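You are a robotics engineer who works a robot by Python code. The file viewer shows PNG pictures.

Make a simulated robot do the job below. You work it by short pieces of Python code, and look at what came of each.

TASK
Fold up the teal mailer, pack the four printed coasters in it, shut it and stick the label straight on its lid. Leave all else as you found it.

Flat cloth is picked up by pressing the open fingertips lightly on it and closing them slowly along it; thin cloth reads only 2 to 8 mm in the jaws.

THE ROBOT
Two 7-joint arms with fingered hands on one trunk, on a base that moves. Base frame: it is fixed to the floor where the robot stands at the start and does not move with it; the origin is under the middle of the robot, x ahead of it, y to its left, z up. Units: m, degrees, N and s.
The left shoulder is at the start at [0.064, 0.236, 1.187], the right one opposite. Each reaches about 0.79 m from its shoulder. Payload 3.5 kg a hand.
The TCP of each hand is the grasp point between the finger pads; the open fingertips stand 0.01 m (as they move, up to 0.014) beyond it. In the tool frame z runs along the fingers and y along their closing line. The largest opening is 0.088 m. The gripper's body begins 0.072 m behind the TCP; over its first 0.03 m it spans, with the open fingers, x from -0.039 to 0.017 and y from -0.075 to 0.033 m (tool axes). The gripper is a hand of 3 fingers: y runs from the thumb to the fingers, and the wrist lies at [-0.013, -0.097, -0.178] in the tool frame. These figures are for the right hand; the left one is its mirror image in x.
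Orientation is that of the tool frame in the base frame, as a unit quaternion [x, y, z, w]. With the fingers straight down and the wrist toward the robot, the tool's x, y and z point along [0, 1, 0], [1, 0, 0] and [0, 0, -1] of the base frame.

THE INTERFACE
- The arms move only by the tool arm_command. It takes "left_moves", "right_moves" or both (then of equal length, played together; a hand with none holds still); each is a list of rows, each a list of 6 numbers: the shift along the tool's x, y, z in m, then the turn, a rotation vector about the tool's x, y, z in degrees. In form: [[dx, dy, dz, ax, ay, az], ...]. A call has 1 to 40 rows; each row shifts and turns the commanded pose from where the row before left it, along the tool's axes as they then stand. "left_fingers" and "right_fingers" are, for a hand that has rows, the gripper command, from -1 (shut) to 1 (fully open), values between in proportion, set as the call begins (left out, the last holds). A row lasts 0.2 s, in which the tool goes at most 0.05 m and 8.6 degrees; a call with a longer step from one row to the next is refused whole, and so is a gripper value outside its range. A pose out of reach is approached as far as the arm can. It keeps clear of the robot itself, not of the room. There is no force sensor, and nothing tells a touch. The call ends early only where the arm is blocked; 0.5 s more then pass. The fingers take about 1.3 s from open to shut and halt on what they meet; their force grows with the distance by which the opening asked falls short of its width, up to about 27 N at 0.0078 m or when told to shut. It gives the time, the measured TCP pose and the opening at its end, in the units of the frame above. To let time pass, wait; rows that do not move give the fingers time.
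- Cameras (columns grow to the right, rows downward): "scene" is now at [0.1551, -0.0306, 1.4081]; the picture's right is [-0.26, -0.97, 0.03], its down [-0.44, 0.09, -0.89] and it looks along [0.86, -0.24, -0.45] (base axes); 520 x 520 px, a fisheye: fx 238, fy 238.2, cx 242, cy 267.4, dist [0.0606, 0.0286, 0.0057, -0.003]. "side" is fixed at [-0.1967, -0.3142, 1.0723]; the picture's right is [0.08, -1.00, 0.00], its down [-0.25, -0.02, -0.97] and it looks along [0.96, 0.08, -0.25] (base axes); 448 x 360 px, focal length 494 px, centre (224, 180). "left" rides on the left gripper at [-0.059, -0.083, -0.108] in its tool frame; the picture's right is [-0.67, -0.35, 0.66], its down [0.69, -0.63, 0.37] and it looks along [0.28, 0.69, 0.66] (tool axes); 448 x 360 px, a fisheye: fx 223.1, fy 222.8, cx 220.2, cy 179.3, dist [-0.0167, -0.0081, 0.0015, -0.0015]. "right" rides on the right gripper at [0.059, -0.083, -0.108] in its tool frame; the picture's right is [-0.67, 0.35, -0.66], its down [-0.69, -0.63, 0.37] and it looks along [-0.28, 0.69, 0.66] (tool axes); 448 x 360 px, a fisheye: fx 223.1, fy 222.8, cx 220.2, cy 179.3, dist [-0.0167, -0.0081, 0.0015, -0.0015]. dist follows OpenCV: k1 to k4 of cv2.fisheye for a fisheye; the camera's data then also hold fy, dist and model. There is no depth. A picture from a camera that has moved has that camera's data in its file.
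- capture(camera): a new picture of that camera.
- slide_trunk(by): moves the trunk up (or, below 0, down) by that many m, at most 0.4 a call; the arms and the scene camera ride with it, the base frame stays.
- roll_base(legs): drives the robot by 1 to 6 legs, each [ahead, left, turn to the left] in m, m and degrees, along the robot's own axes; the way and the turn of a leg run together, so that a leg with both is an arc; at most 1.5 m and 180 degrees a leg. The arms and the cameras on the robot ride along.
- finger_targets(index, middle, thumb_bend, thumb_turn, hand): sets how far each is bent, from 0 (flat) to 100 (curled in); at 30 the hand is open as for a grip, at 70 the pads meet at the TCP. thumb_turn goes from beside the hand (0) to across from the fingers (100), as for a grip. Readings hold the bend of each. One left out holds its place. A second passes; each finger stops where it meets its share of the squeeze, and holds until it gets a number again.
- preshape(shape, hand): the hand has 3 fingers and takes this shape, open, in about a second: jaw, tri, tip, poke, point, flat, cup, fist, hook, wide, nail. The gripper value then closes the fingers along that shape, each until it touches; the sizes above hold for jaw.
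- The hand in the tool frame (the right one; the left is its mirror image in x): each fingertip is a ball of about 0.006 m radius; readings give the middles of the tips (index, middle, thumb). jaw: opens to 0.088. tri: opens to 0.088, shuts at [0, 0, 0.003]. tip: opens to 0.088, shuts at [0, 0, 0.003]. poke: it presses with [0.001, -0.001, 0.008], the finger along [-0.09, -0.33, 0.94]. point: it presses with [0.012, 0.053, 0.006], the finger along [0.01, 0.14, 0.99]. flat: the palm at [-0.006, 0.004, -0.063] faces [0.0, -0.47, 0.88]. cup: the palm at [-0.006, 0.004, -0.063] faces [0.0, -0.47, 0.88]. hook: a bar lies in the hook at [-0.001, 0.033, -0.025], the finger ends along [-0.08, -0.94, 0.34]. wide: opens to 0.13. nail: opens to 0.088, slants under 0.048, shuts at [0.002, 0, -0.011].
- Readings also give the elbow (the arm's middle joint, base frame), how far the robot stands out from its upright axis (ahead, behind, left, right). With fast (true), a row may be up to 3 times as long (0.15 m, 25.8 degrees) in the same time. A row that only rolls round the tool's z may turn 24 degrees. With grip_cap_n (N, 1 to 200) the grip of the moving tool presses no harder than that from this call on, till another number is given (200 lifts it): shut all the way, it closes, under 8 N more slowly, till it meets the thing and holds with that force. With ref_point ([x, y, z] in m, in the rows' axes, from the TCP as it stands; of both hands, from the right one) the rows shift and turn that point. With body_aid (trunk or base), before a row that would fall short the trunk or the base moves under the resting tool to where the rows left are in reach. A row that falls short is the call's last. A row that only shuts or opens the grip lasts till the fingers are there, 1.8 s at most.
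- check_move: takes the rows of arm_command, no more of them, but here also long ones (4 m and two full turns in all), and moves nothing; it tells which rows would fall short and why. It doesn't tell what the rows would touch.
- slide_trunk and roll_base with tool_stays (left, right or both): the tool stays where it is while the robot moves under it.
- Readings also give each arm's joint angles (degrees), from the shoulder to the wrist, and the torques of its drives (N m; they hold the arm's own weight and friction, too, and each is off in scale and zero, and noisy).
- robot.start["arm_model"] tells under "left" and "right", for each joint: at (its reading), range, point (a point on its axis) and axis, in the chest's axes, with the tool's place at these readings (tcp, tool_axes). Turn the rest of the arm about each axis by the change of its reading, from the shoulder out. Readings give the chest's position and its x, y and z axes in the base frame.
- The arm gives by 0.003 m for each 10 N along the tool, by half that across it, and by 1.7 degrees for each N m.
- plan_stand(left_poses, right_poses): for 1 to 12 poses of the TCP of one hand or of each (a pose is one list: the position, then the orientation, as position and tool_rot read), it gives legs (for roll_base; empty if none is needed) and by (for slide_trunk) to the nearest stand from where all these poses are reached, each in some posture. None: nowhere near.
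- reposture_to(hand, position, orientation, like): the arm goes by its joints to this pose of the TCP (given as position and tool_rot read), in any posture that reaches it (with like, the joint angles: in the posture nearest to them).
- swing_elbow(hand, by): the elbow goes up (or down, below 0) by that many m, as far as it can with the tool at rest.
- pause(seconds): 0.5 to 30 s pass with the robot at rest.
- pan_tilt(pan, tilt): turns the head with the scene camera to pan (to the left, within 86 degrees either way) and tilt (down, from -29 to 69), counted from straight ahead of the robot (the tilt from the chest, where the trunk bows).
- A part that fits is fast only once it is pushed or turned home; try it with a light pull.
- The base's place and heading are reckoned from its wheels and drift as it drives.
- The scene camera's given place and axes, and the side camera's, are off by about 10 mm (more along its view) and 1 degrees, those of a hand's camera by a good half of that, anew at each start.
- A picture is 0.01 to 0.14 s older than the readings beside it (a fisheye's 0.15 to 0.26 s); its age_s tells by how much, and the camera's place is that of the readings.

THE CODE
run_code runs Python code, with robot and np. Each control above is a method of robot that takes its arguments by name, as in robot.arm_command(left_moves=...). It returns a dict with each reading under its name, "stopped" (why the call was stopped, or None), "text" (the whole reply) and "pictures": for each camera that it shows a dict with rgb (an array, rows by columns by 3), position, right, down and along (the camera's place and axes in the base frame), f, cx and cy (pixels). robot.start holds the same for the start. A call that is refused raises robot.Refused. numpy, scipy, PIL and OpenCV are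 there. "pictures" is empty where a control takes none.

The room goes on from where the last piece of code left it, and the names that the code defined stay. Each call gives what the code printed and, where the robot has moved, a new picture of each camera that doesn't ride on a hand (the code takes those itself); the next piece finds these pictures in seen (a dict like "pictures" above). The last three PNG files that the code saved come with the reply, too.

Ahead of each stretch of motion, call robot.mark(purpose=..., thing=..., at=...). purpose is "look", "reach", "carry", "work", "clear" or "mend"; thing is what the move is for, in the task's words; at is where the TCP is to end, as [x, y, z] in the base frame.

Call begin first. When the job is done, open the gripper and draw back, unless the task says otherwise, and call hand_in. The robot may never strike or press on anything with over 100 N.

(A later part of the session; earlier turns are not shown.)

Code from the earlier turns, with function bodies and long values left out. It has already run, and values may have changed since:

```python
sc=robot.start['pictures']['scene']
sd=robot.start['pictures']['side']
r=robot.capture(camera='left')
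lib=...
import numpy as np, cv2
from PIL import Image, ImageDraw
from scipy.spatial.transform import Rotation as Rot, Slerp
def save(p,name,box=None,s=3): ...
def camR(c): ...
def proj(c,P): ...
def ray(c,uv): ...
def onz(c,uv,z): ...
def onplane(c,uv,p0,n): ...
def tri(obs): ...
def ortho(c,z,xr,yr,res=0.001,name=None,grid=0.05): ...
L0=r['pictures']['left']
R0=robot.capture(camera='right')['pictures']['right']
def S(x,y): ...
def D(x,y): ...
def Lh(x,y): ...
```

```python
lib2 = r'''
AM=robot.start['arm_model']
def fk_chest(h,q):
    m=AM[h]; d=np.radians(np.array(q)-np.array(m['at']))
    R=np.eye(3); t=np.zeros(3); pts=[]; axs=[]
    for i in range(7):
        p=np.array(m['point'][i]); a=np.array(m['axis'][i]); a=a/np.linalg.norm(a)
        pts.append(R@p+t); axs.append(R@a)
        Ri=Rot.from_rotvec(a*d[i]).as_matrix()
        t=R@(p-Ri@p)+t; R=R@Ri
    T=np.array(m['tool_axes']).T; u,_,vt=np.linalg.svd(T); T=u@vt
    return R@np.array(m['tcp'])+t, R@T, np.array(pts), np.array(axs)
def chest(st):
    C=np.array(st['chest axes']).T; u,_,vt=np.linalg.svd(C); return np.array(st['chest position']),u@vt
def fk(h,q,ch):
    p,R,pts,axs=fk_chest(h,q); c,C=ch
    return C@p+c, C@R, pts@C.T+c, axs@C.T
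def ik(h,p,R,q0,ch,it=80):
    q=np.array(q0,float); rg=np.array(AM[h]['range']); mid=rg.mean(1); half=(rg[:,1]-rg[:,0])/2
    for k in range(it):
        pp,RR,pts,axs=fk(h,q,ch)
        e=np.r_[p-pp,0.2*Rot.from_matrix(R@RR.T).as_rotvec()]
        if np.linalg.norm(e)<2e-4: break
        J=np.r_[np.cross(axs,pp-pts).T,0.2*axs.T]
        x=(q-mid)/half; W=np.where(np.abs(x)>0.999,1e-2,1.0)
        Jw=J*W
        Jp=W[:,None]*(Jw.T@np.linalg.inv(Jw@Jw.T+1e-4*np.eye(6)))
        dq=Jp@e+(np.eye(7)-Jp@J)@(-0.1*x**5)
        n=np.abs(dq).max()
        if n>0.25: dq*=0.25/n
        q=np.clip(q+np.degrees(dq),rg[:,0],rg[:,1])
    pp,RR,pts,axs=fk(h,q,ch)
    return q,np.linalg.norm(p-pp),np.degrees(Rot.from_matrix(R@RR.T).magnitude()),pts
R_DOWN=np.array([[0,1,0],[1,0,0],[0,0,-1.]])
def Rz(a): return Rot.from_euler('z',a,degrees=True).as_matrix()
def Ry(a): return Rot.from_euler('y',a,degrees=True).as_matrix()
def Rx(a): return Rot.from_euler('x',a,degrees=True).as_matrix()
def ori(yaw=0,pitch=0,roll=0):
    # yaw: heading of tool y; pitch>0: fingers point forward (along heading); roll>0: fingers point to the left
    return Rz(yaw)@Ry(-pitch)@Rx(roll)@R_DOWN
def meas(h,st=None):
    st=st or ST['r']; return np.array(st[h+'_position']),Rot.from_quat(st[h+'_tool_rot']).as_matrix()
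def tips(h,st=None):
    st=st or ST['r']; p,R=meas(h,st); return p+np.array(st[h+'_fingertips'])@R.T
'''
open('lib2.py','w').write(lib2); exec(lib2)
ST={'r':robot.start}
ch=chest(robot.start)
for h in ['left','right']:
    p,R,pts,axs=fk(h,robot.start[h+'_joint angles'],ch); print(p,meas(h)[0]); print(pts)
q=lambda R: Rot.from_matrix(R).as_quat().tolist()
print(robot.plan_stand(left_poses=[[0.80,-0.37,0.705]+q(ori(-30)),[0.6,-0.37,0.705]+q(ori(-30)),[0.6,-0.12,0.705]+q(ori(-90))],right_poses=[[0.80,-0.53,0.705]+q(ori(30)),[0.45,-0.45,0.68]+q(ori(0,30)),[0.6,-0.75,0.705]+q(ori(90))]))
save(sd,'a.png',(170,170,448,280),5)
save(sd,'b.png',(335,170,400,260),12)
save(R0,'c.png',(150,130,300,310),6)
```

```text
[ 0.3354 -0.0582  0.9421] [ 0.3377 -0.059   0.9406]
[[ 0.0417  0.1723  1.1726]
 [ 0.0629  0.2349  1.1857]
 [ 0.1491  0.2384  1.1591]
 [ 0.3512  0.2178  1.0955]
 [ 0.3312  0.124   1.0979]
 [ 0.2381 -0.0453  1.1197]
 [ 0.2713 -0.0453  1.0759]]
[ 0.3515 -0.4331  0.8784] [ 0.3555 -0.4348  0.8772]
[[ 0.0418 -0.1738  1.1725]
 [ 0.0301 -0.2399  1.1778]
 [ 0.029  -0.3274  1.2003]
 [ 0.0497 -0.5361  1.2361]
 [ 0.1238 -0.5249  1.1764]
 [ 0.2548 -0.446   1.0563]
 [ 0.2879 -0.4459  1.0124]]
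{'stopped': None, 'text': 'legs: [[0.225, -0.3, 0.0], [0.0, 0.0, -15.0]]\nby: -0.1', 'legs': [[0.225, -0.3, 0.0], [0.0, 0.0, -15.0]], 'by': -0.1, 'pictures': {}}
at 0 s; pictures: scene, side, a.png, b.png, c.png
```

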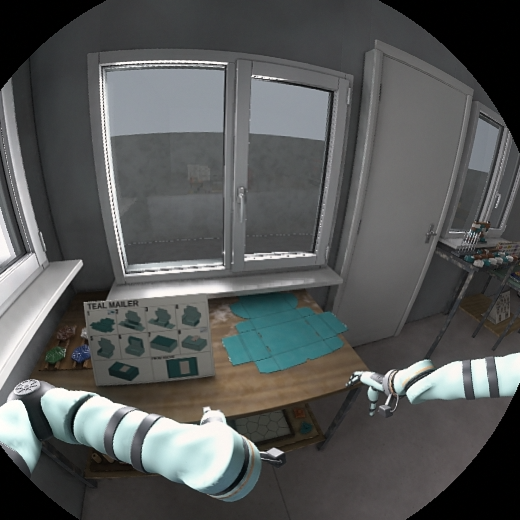

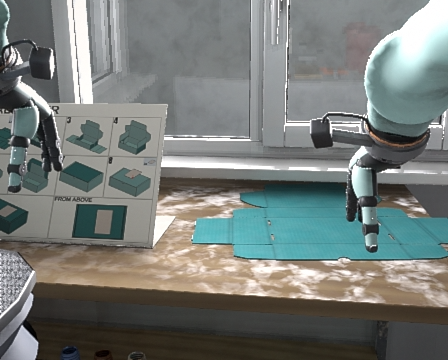

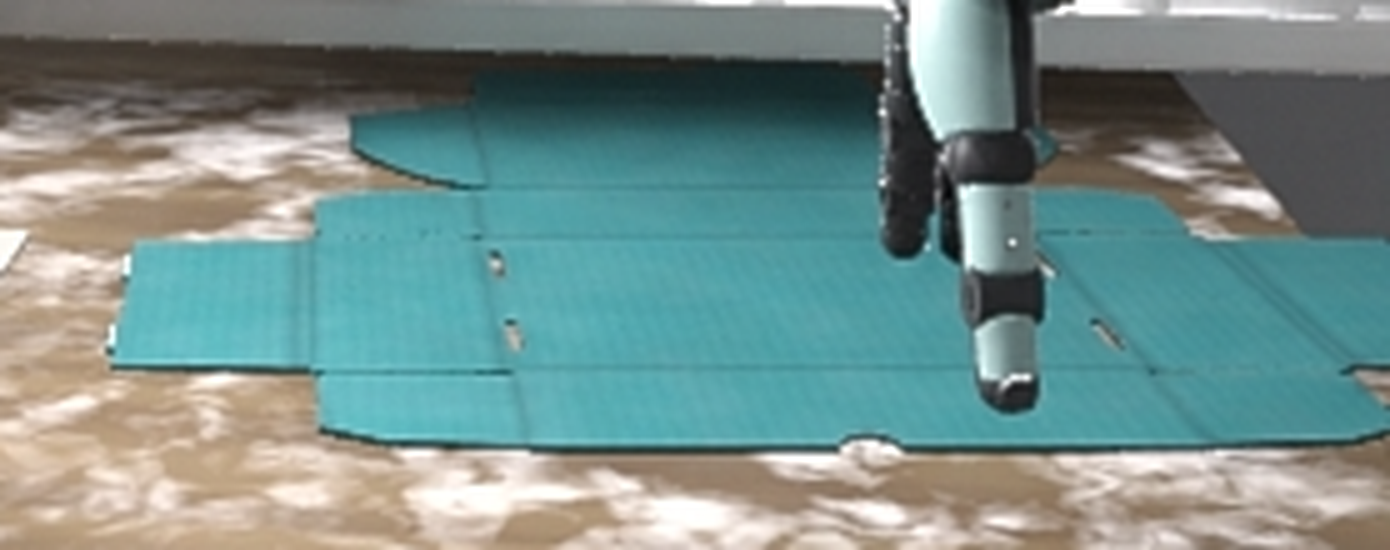

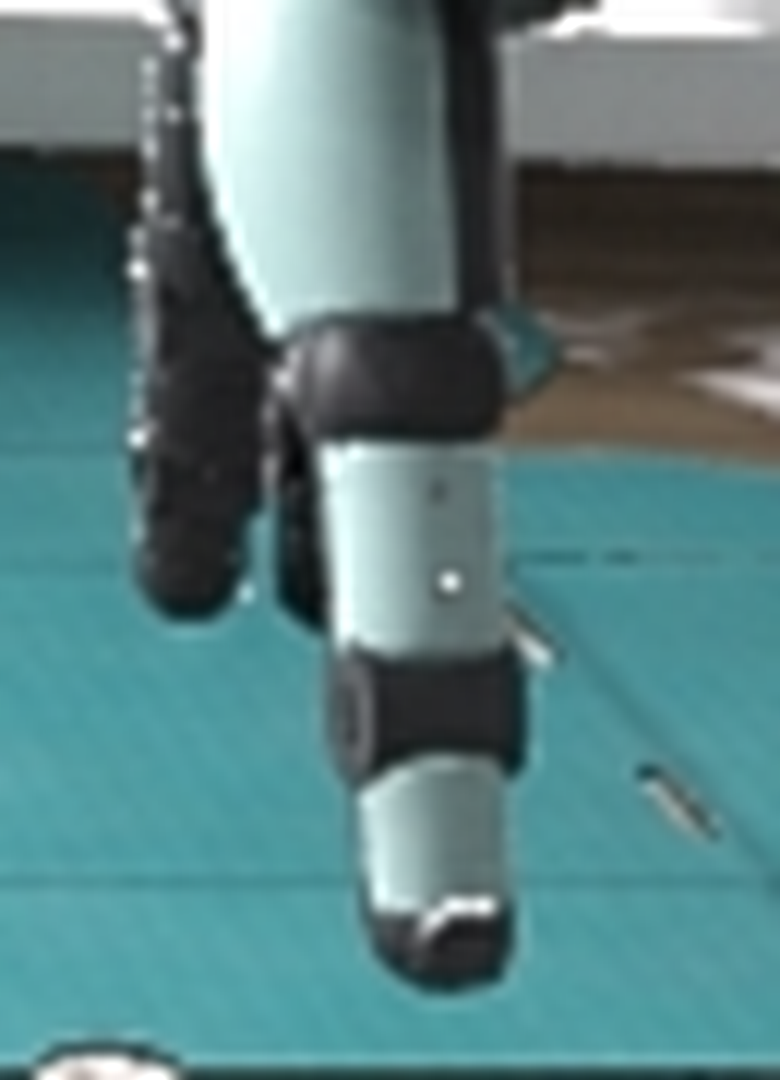

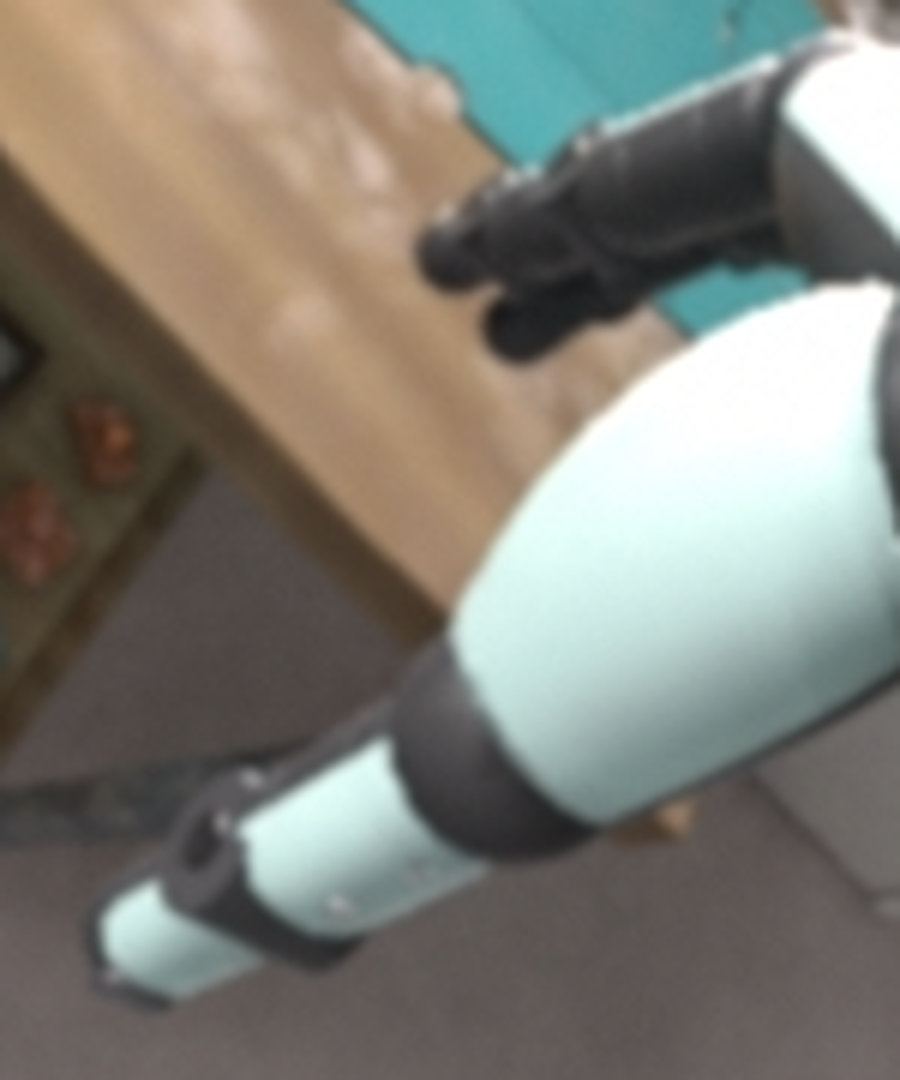

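```python
def axes(z,y):
    z=np.array(z,float); z/=np.linalg.norm(z); y=np.array(y,float); y-=z*(y@z); y/=np.linalg.norm(y)
    return np.array([np.cross(y,z),y,z]).T
qR=np.array([10,50,-10+30,100,0,-30,60.]); qL=qR*np.array([1,1,-1,1,-1,-1,-1])
tests=[('left',[0.80,-0.37,0.71],ori(-30)),('left',[0.58,-0.37,0.71],ori(-30)),('left',[0.6,-0.37,0.71],ori(-90)),('left',[0.6,-0.37,0.71],ori(-60)),('left',[0.6,-0.10,0.71],ori(-90,20)),('left',[0.6,-0.12,0.71],ori(-90,50)),
('right',[0.80,-0.53,0.71],ori(30)),('right',[0.45,-0.47,0.72],ori(20,60)),('right',[0.58,-0.47,0.77],ori(20,10)),('right',[0.6,-0.75,0.71],ori(90,50)),('right',[0.6,-0.55,0.73],ori(90,0)),('right',[0.85,-0.58,0.71],axes([0,1,-0.3],[1,0,0])),('right',[0.68,-0.52,0.82],axes([0,1,-0.3],[1,0,0])),('right',[0.85,-0.58,0.71],ori(90,60))]
for bx in [0.10,0.16,0.22]:
    ch2=(ch[0]+np.array([bx,-0.43,-0.10]),ch[1]); print('bx',bx)
    for h,p,R in tests:
        qq,e,a,pts=ik(h,np.array(p),R,qL if h=='left' else qR,ch2,200)
        print(h,p,np.round(qq),round(e,3),round(a,1),'elbow',pts[3].round(2))
```

```text
bx 0.1
left [0.8, -0.37, 0.71] [ 79.   3. -53.   3.  92. -41. -16.] 0.02 0.6 elbow [ 0.44 -0.27  0.99]
left [0.58, -0.37, 0.71] [ 20. -11.  -6. 101.  31. -96.  11.] 0.0 0.0 elbow [ 0.24 -0.26  0.79]
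left [0.6, -0.37, 0.71] [ 68.  40. -76.  76. 121. -54. -41.] 0.0 0.0 elbow [ 0.42 -0.08  0.98]
left [0.6, -0.37, 0.71] [ 41.  28. -38.  90.  74. -75.   4.] 0.0 0.0 elbow [ 0.35 -0.09  0.86]
left [0.6, -0.1, 0.71] [  67.   57. -103.   44.  -28.   90.   28.] 0.0 0.0 elbow [ 0.38 -0.    1.01]
left [0.6, -0.12, 0.71] [ 55.  36. -63.   4. -65. 138.   2.] 0.025 5.3 elbow [ 0.39 -0.08  0.93]
right [0.8, -0.53, 0.71] [ 77.   8. -54.   6.  97. -43. -19.] 0.012 0.2 elbow [ 0.44 -0.61  0.99]
right [0.45, -0.47, 0.72] [-30. -10. -22. 108. -53.  26.  22.] 0.0 0.0 elbow [-0.   -0.6   0.81]
right [0.58, -0.47, 0.77] [ 34.  22. -39. 113.  37. -92.  64.] 0.0 0.0 elbow [ 0.31 -0.75  0.83]
right [0.6, -0.75, 0.71] [ 55.  37. -63.   3. -66. 138.   1.] 0.028 6.0 elbow [ 0.39 -0.79  0.93]
right [0.6, -0.55, 0.73] [ 103.   39. -137.   80.    7.   35.   57.] 0.0 0.0 elbow [ 0.45 -0.74  1.13]
right [0.85, -0.58, 0.71] [ 63.  12.  11.   7. 116. -58. -18.] 0.098 3.7 elbow [ 0.43 -0.68  0.94]
right [0.68, -0.52, 0.82] [ 36.  36. -30.  82. 109. -32.  30.] 0.0 0.0 elbow [ 0.32 -0.81  0.87]
right [0.85, -0.58, 0.71] [ 64.  30. -62.  23. -26.  79.  39.] 0.136 23.2 elbow [ 0.42 -0.74  0.95]
bx 0.16
left [0.8, -0.37, 0.71] [ 53.   1.  -3.  53.  36. -71.   5.] 0.0 0.0 elbow [ 0.45 -0.23  0.88]
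left [0.58, -0.37, 0.71] [  8. -15. -11. 113.  29. -99.   9.] 0.0 0.0 elbow [ 0.24 -0.27  0.78]
left [0.6, -0.37, 0.71] [ 61.  45. -72.  93. 105. -53. -27.] 0.0 0.0 elbow [ 0.46 -0.04  0.96]
left [0.6, -0.37, 0.71] [ 31.  28. -35. 104.  69. -82.  11.] 0.0 0.0 elbow [ 0.36 -0.08  0.83]
left [0.6, -0.1, 0.71] [ 63.  70. -98.  68. -28.  75.  33.] 0.0 0.0 elbow [0.4  0.05 1.03]
left [0.6, -0.12, 0.71] [ 48.  50. -81.  32. -39. 124.   5.] 0.0 0.0 elbow [ 0.41 -0.01  0.93]
right [0.8, -0.53, 0.71] [ 60.  26. -49.  57.  67. -55.  21.] 0.0 0.0 elbow [ 0.48 -0.73  0.93]
right [0.45, -0.47, 0.72] [-41.  -9. -25. 111. -53.  34.  15.] 0.0 0.0 elbow [ 0.01 -0.6   0.85]
right [0.58, -0.47, 0.77] [ 26.  21. -41. 124.  33. -99.  67.] 0.0 0.0 elbow [ 0.33 -0.75  0.81]
right [0.6, -0.75, 0.71] [ 42.  46. -53.  27. -66. 130.   8.] 0.0 0.0 elbow [ 0.4  -0.85  0.91]
right [0.6, -0.55, 0.73] [ 105.   44. -138.   97.   17.   23.   52.] 0.0 0.0 elbow [ 0.51 -0.76  1.15]
right [0.85, -0.58, 0.71] [ 56.  12.  22.  19. 104. -65. -10.] 0.045 1.7 elbow [ 0.47 -0.7   0.91]
right [0.68, -0.52, 0.82] [ 28.  43. -34.  98.  97. -23.  41.] 0.0 0.0 elbow [ 0.34 -0.85  0.87]
right [0.85, -0.58, 0.71] [ 67.  22. -57.   2. -41. 104.  27.] 0.112 16.7 elbow [ 0.49 -0.7   0.95]
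bx 0.22
left [0.8, -0.37, 0.71] [ 39.  -4.  -2.  75.  34. -84.   9.] 0.0 0.0 elbow [ 0.45 -0.24  0.83]
left [0.58, -0.37, 0.71] [ -5. -17. -17. 124.  25. -99.   6.] 0.0 0.0 elbow [ 0.23 -0.28  0.79]
left [0.6, -0.37, 0.71] [ 51.  47. -66. 108.  92. -58. -14.] 0.0 0.0 elbow [ 0.48 -0.02  0.94]
left [0.6, -0.37, 0.71] [ 21.  26. -33. 116.  64. -89.  15.] 0.0 0.0 elbow [ 0.37 -0.08  0.81]
left [0.6, -0.1, 0.71] [ 55.  79. -91.  84. -30.  67.  35.] 0.0 0.0 elbow [0.41 0.08 1.05]
left [0.6, -0.12, 0.71] [ 39.  63. -75.  58. -33. 107.  10.] 0.0 0.0 elbow [0.41 0.05 0.95]
right [0.8, -0.53, 0.71] [ 51.  32. -48.  79.  60. -64.  36.] 0.0 0.0 elbow [ 0.5  -0.77  0.91]
right [0.45, -0.47, 0.72] [-52.  -7. -27. 112. -53.  44.   7.] 0.0 0.0 elbow [ 0.03 -0.59  0.89]
right [0.58, -0.47, 0.77] [  11.   12.  -40.  133.   24. -104.   58.] 0.0 0.0 elbow [ 0.31 -0.71  0.78]
right [0.6, -0.75, 0.71] [ 26.  57. -42.  56. -59. 113.  20.] 0.0 0.0 elbow [ 0.38 -0.9   0.91]
right [0.6, -0.55, 0.73] [ 105.   49. -137.  111.   32.   10.   39.] 0.0 0.0 elbow [ 0.56 -0.78  1.15]
right [0.85, -0.58, 0.71] [ 48.  20. -11.  27. 135. -61. -12.] 0.0 0.0 elbow [ 0.5  -0.73  0.88]
right [0.68, -0.52, 0.82] [ 19.  46. -32. 111.  81. -22.  54.] 0.0 0.0 elbow [ 0.36 -0.87  0.86]
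right [0.85, -0.58, 0.71] [ 62.  24. -65.   9. -35. 105.  25.] 0.066 12.5 elbow [ 0.54 -0.72  0.93]
at 0 s; pictures: none, as the robot has not moved
```

```python
a=ortho(L0,0.15,(-0.2,0.9),(-0.9,0.6),0.002,'a.png',0.1)
b=ortho(R0,0.15,(-0.2,0.9),(-0.9,0.6),0.002,'b.png',0.1)
def Rh(x,y): return (x/3-.5,y/3-.5)
print('shelf corner',tri([(L0,Lh(851,267)),(R0,Rh(436,793)),(sc,S(1222,680))]))
print('leg foot',tri([(L0,Lh(850,303)),(R0,Rh(398,803)),(sc,S(1197,720))]))
print('base pt',tri([(L0,Lh(812,540)),(R0,Rh(45,740))]))
print('table corner',tri([(L0,Lh(232,613)),(L0,Lh(232,612))])[0] if 0 else onz(L0,Lh(232,610),0.7), onz(R0,Rh(795,800),0.7))
```

```text
shelf corner (array([ 0.4907, -0.5959,  0.2305]), [0.013970008696770472, 0.010615326348421878, 0.024231191257648936])
leg foot (array([ 0.4825, -0.5949,  0.1043]), [0.017563120541803052, 0.013106026425645017, 0.029552287439447485])
base pt (array([ 0.1982, -0.1916,  0.0908]), [0.013278859970821623, 0.01327885997082144])
table corner [0.5527 0.6423 0.7   ] [ 0.4839 -0.6762  0.7   ]
at 0 s; pictures: a.png, b.png
```

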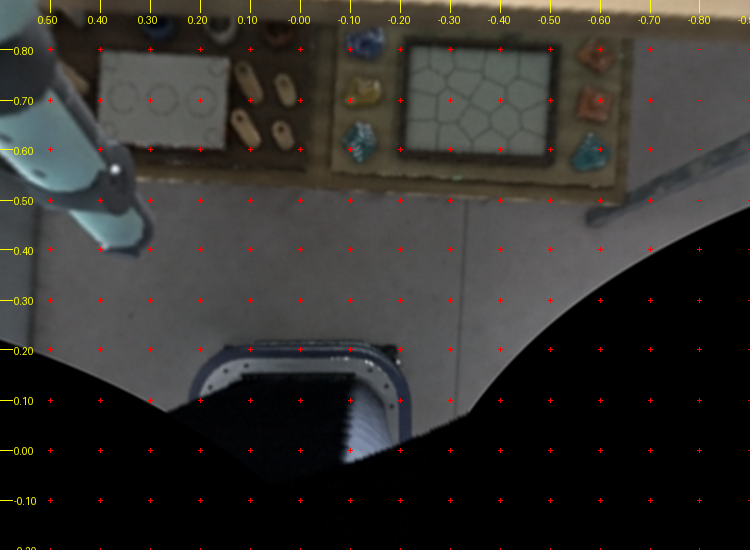

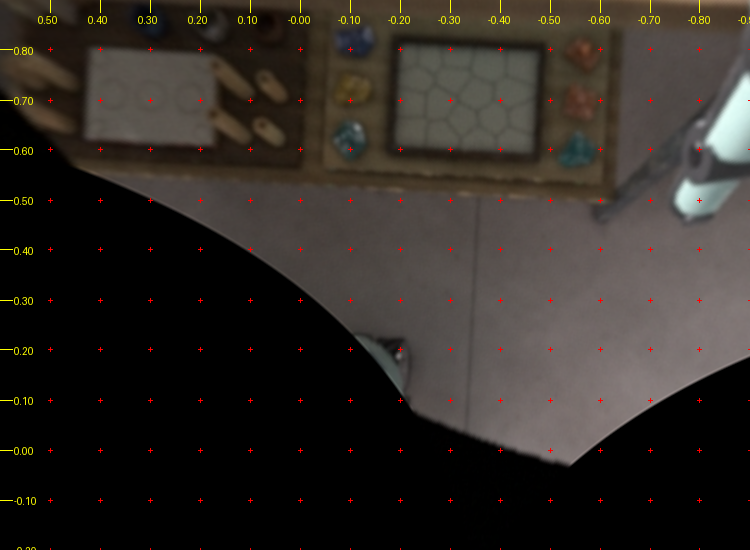

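```python
def upd(r):
    ST['r']=r
    if r.get('stopped'): print('STOPPED:',r['stopped'])
    return r
robot.mark(purpose='reach',thing='teal mailer',at=[0.51,-0.49,0.84])
r=upd(robot.roll_base(legs=[[0.17,-0.43,0]]))
r=upd(robot.slide_trunk(by=-0.09))
r=upd(robot.pan_tilt(pan=5,tilt=45))
print(r['text'])
def cap(c): return robot.capture(camera=c)['pictures'][c]
sc1=cap('scene'); L1=cap('left'); R1=cap('right')
save(sc1,'a.png',None,2.5); save(L1,'b.png',None,2.5); save(R1,'c.png',None,2.5)
```

```text
time: 6.1
left_position: [0.5127, -0.4798, 0.8508]
left_tool_rot: [0.706, 0.708, -0.001, -0.001]
left_finger_gap: 0.0876
left_shape: jaw
left_bend: [30.0, 30.0, 30.0, 97.0]
left_fingertips: [[-0.0051, 0.0492, 0.002], [0.0095, 0.0502, 0.0026], [0.0005, -0.0498, 0.0012]]
left_joint angles: [90.0, 15.6, -77.8, 126.2, 159.6, 154.1, -125.8]
left_joint torques: [10.28, 1.46, 4.11, 0.79, -0.24, -0.07, 0.03]
left_elbow: [0.5659, -0.224, 1.0211]
right_position: [0.5312, -0.8537, 0.788]
right_tool_rot: [0.705, 0.709, -0.001, -0.002]
right_finger_gap: 0.0875
right_shape: jaw
right_bend: [30.0, 30.0, 30.0, 97.0]
right_fingertips: [[0.0051, 0.0492, 0.0017], [-0.0088, 0.0498, 0.0032], [-0.0005, -0.0502, 0.0019]]
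right_joint angles: [-41.1, 82.5, 25.1, 129.3, 60.1, -43.8, 53.2]
right_joint torques: [0.94, 5.9, 4.18, 0.67, -0.18, 0.05, -0.02]
right_elbow: [0.1843, -0.9563, 1.0806]
trunk travel left (down, up): [-0.163, 0.292]
robot x, y, heading: [0.175, -0.421, 0.4]
stands out: [0.467, 0.248, 0.3, 0.603]
chest position: [0.2144, -0.4237, 1.0824]
chest axes: [[0.9747, 0.0054, -0.2236], [-0.0051, 1.0, 0.0019], [0.2236, -0.0007, 0.9747]]
head pan, tilt: [5.0, 45.0]
at 6 s; pictures: scene, side, a.png, b.png, c.png
```

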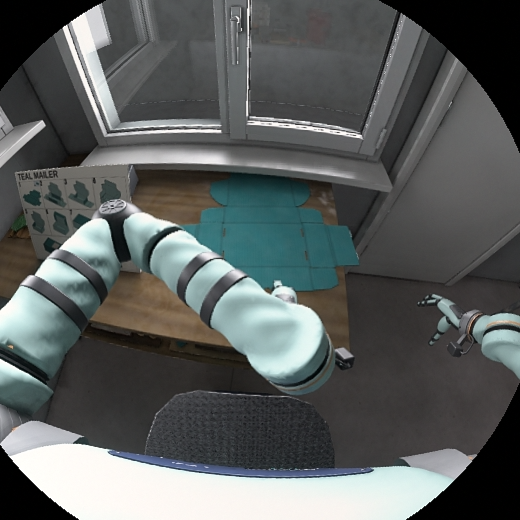

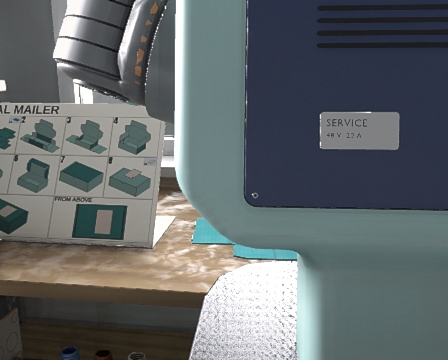

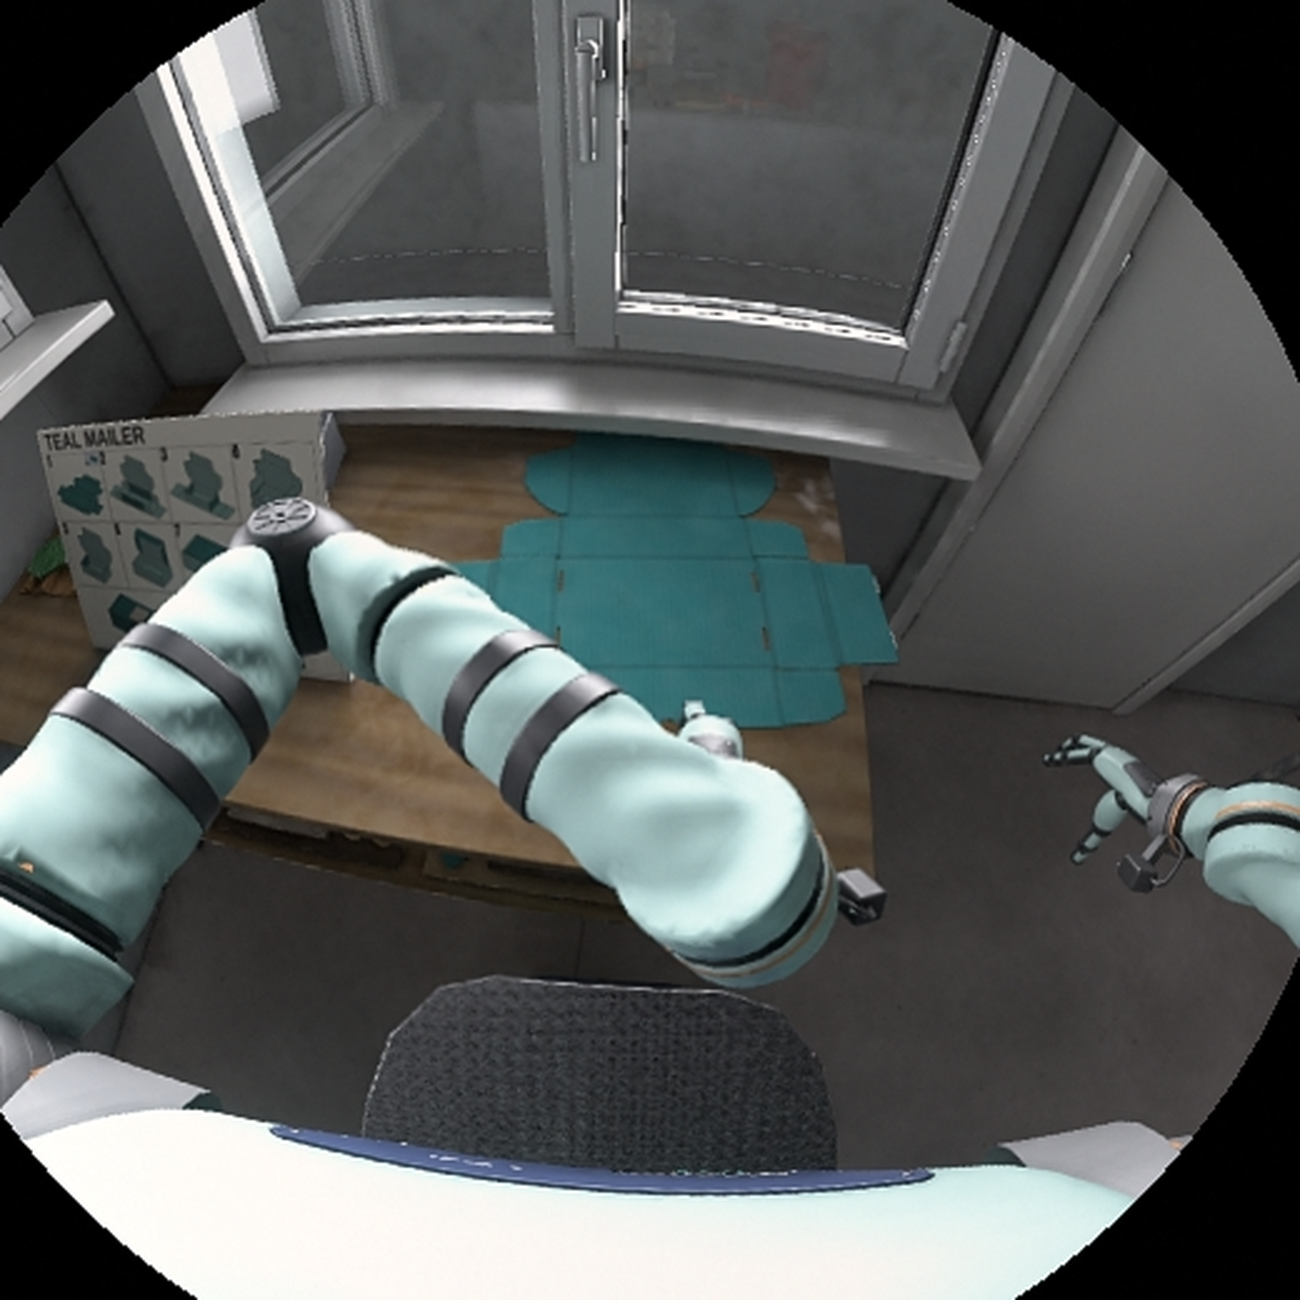

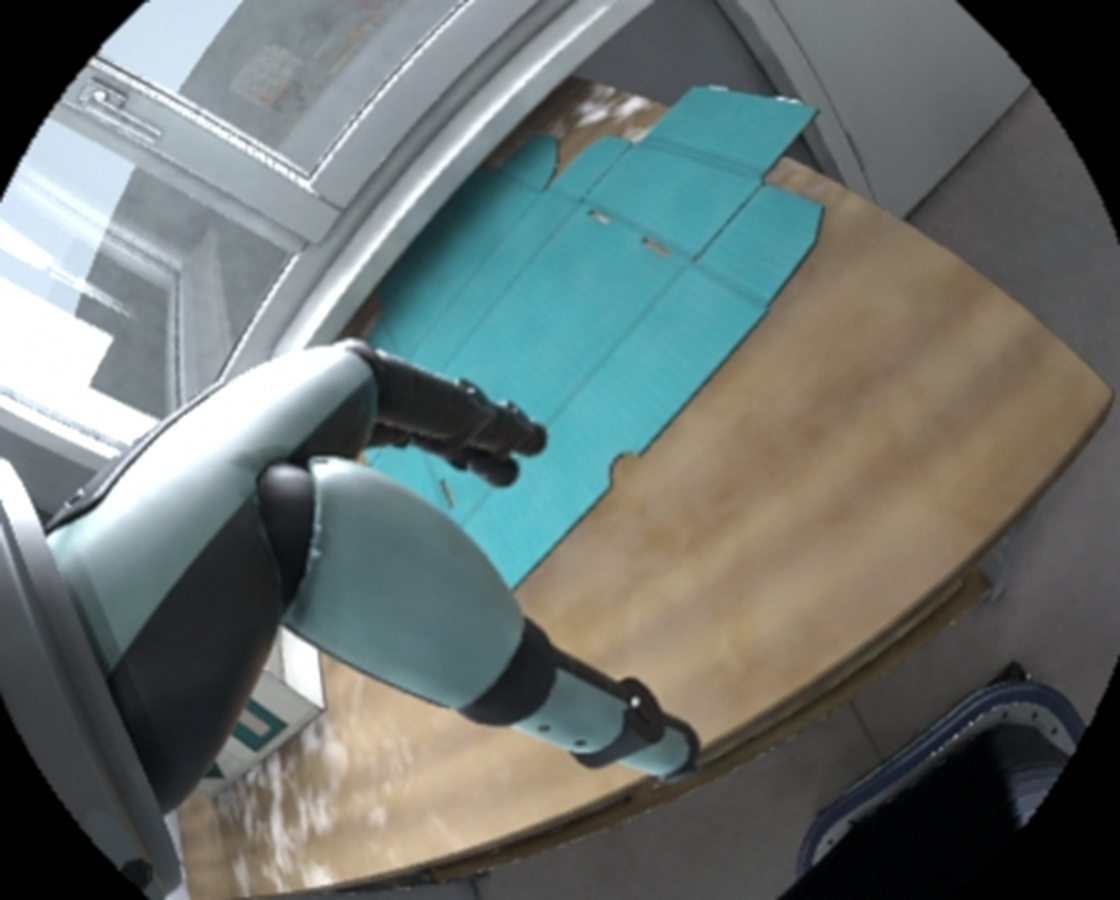

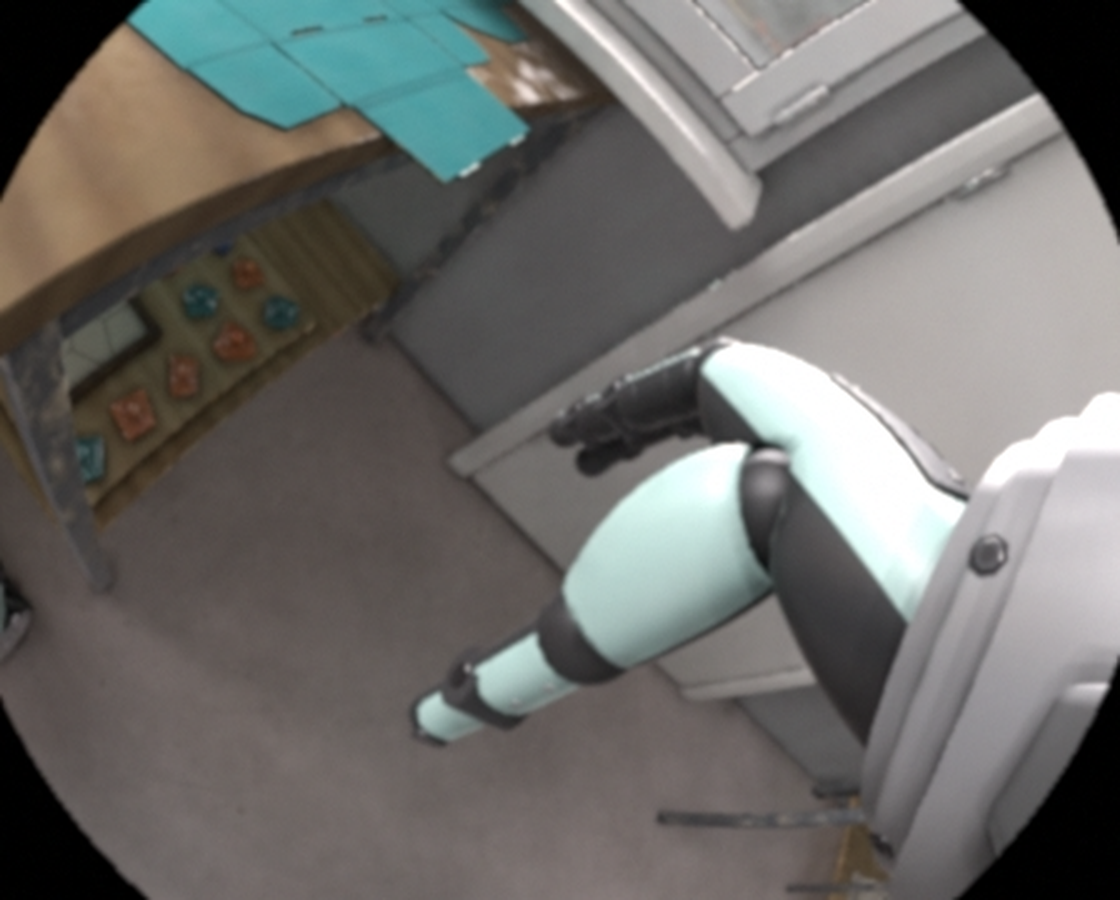

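```python
def U(x,y,s=2.5): return (x/s-.5,y/s-.5)
for nm,a,b,c in [('inner near',U(896,661),U(818,107),U(446,180)),('inner far',U(868,565),U(693,87),U(528,131)),('base FR',U(773,667),U(694,260),U(274,45)),('ear',U(846,712),U(823,208),U(287,127)),('slot near',U(765,638),U(656,246),U(307,30)),('slot far',U(756,580),U(598,216),U(375,19))]:
    print(nm,tri([(sc1,a),(L1,b),(R1,c)]),tri([(L1,b),(R1,c)])[0],tri([(sc1,a),(R1,c)])[0],tri([(sc1,a),(L1,b)])[0])
ortho(sc1,0.70,(0.42,1.25),(-0.82,-0.05),0.0007,'a.png')
ortho(L1,0.70,(0.42,1.25),(-0.82,-0.05),0.0007,'b.png')
save(sc1,'c.png',(0,140,200,280),6)
```

```text
inner near (array([ 0.7371, -0.7238,  0.7152]), [0.021958539763084706, 0.021398303786362934, 0.0023530318356550623]) [ 0.7112 -0.7312  0.732 ] [ 0.7614 -0.7162  0.6939] [ 0.7231 -0.713   0.7318]
inner far (array([ 0.8902, -0.7132,  0.7114]), [0.01849886284626758, 0.019500603781061637, 0.0026912237597577103]) [ 0.8571 -0.7193  0.7273] [ 0.9115 -0.7056  0.6964] [ 0.8882 -0.7124  0.7146]
base FR (array([ 0.7231, -0.5707,  0.7086]), [0.015569799968930183, 0.017907406787117466, 0.004066086929724108]) [ 0.7008 -0.585   0.7238] [ 0.7329 -0.5577  0.7005] [ 0.7574 -0.5809  0.6712]
ear (array([ 0.668 , -0.6494,  0.7129]), [0.017533023518776388, 0.01806213579436167, 0.0018042183927730238]) [ 0.6501 -0.6599  0.727 ] [ 0.6819 -0.6382  0.6995] [ 0.6789 -0.6562  0.6995]
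slot near (array([ 0.7602, -0.5624,  0.7114]), [0.014767471931925008, 0.017505053371144715, 0.004408249187647557]) [ 0.7356 -0.5768  0.7264] [ 0.7698 -0.55    0.7041] [ 0.7928 -0.5708  0.68  ]
slot far (array([ 0.8474, -0.5555,  0.7113]), [0.013180744278628295, 0.016499082956688026, 0.004885747825580814]) [ 0.818  -0.5693  0.7258] [ 0.8569 -0.5443  0.7045] [ 0.8757 -0.5617  0.6898]
at 6 s; pictures: a.png, b.png, c.png
```

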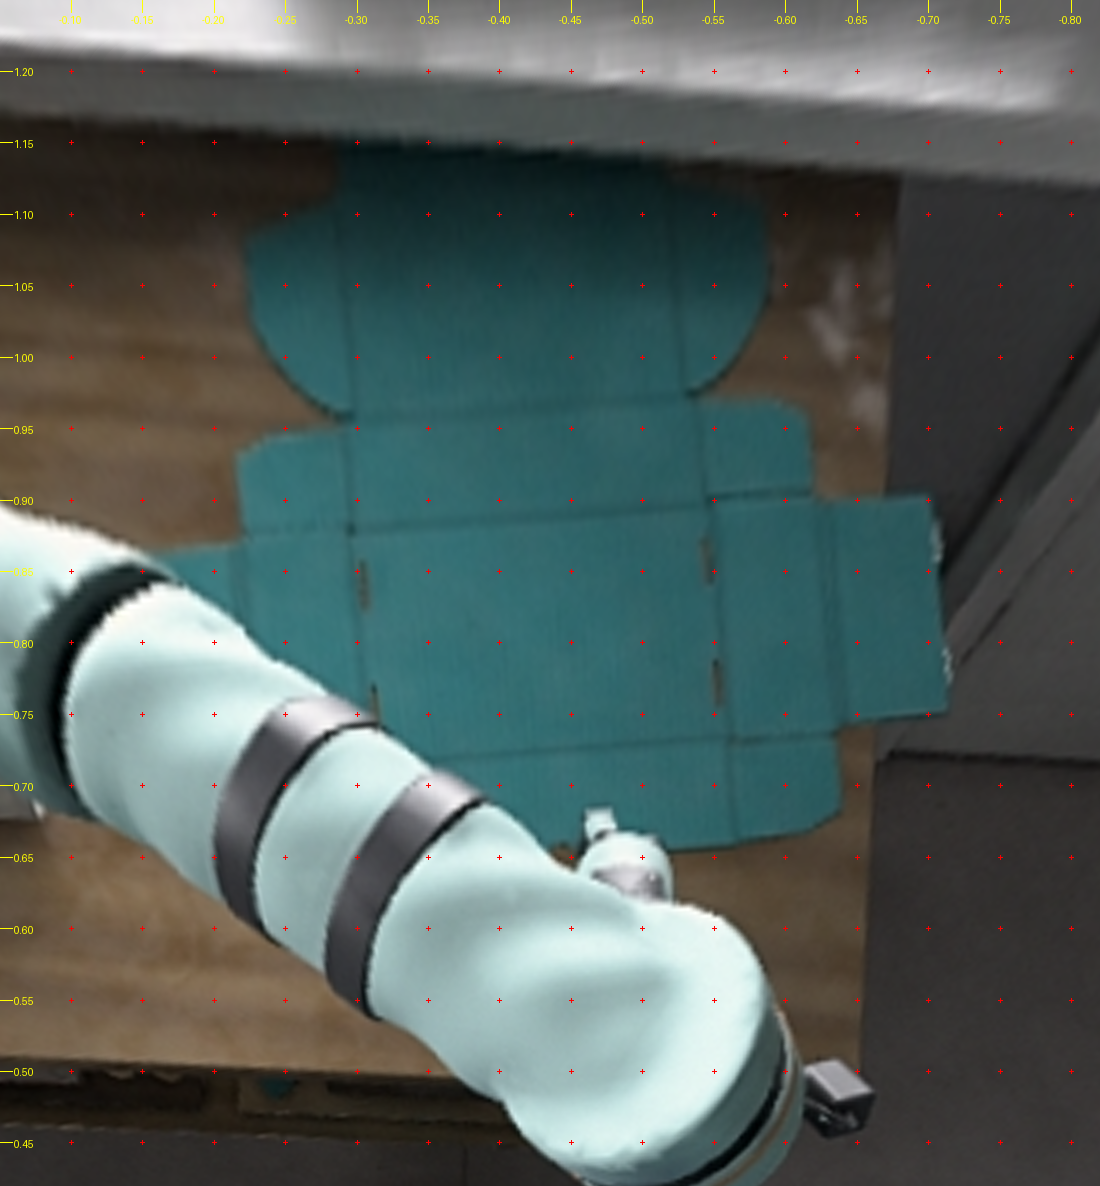

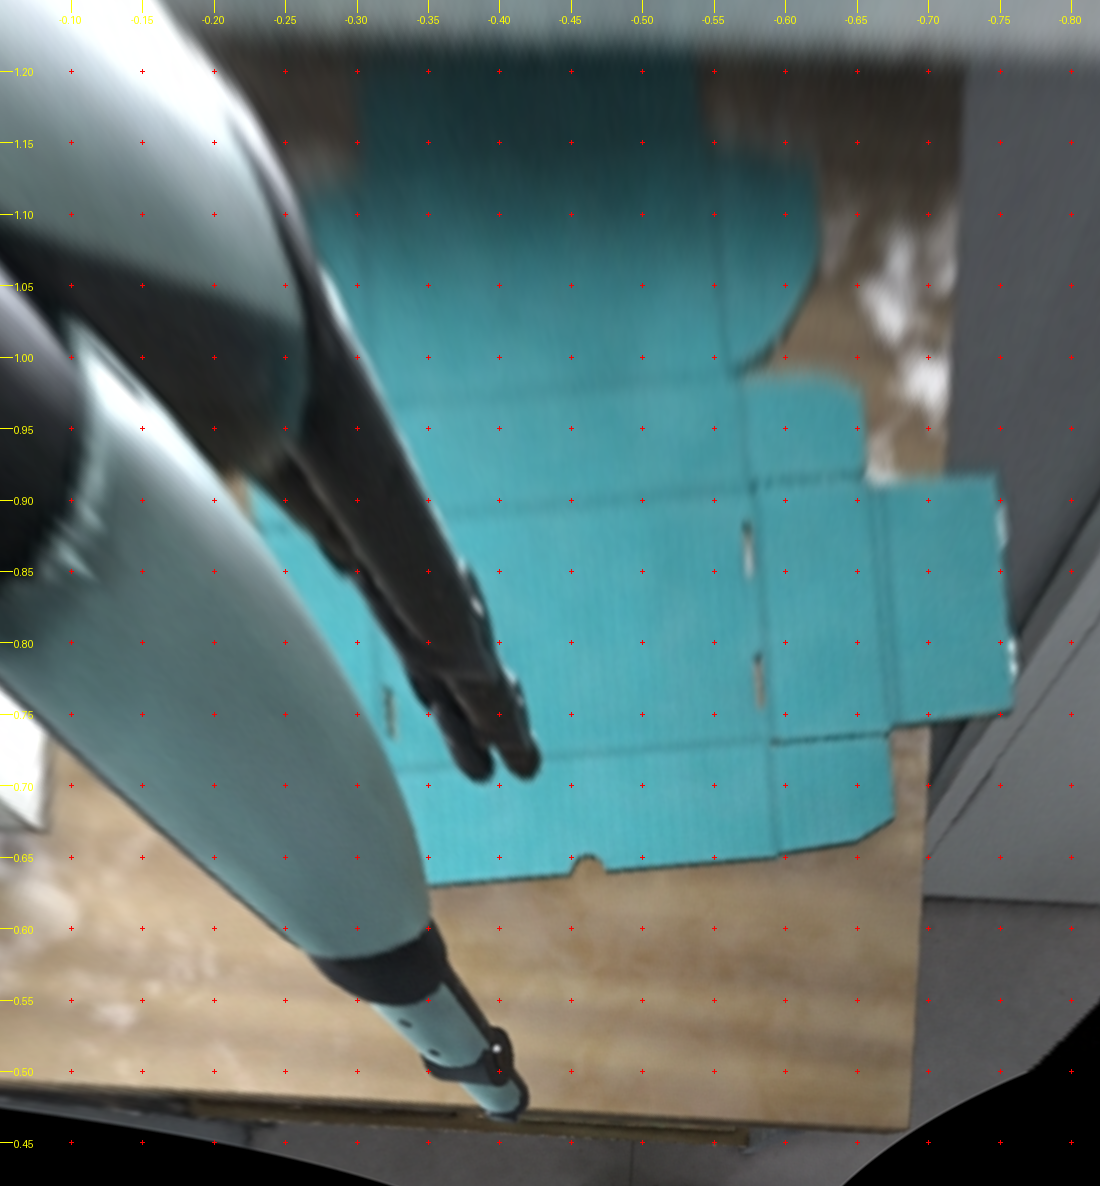

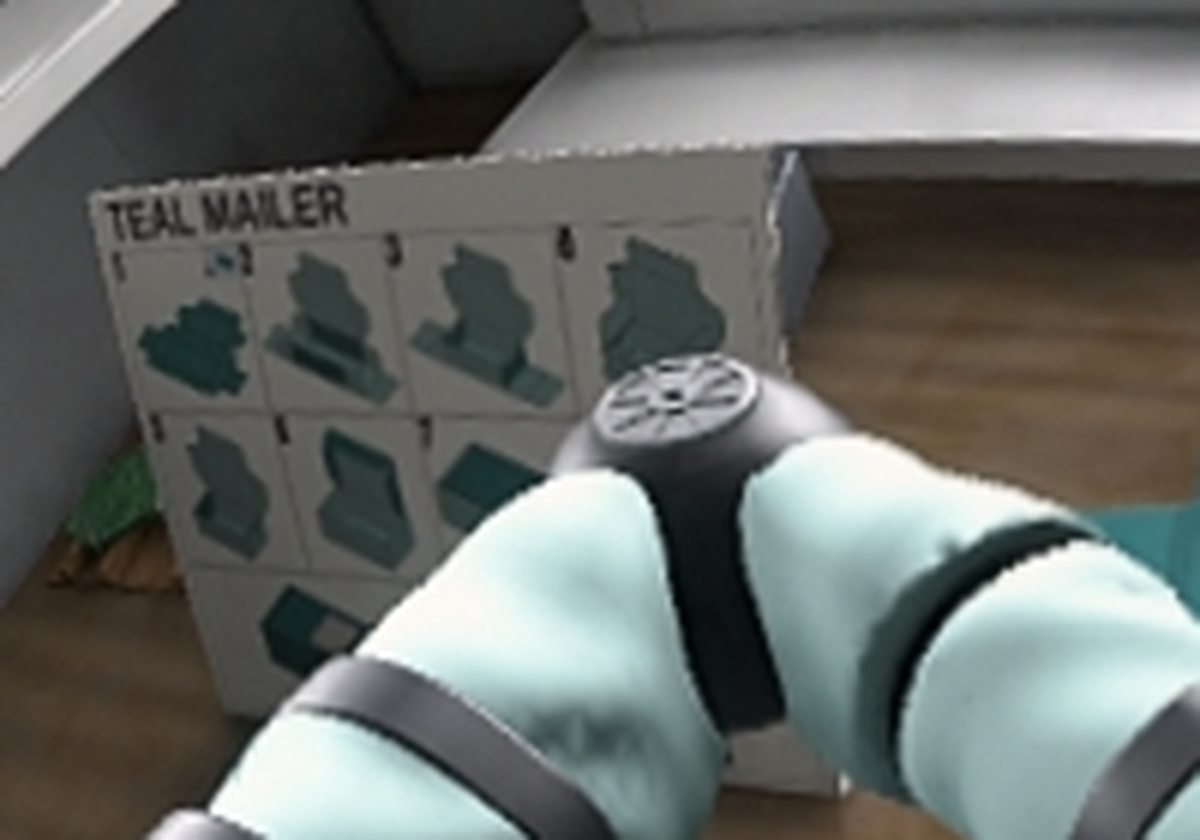

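```python
def overlay(c,name,pts=[],lines=[],box=None,s=3,rad=0.006):
    im=Image.fromarray(c['rgb']); 
    if box is None: box=(0,0,im.width,im.height)
    im=im.crop(box).resize((int((box[2]-box[0])*s),int((box[3]-box[1])*s)),Image.BICUBIC); d=ImageDraw.Draw(im)
    T=lambda uv:((uv[0]+.5-box[0])*s,(uv[1]+.5-box[1])*s)
    for P in pts:
        u=T(proj(c,P)); v=np.asarray(P)-c['position']; v/=np.linalg.norm(v); e1=np.cross(v,[0.1,0.2,1]); e1/=np.linalg.norm(e1); e2=np.cross(v,e1)
        d.line([T(proj(c,P+rad*(np.cos(t)*e1+np.sin(t)*e2))) for t in np.linspace(0,2*np.pi,25)],fill=(255,0,0))
        d.point(u,fill=(255,255,0))
    for ln in lines:
        a,b=np.array(ln[0]),np.array(ln[1]); col=ln[2] if len(ln)>2 else (255,255,0)
        uv=proj(c,a+np.linspace(0,1,12)[:,None]*(b-a))
        if np.abs(uv).max()<1500: d.line([T(u) for u in uv],fill=col)
    if name: im.save(name)
    return im
overlay(L1,'a.png',tips('left'),box=(160,140,320,330),s=6)
overlay(R1,'b.png',tips('right'),box=(140,130,300,320),s=6)
overlay(sc1,'c.png',tips('right'),box=(405,280,485,370),s=12)
```

```text
at 6 s; pictures: a.png, b.png, c.png
```

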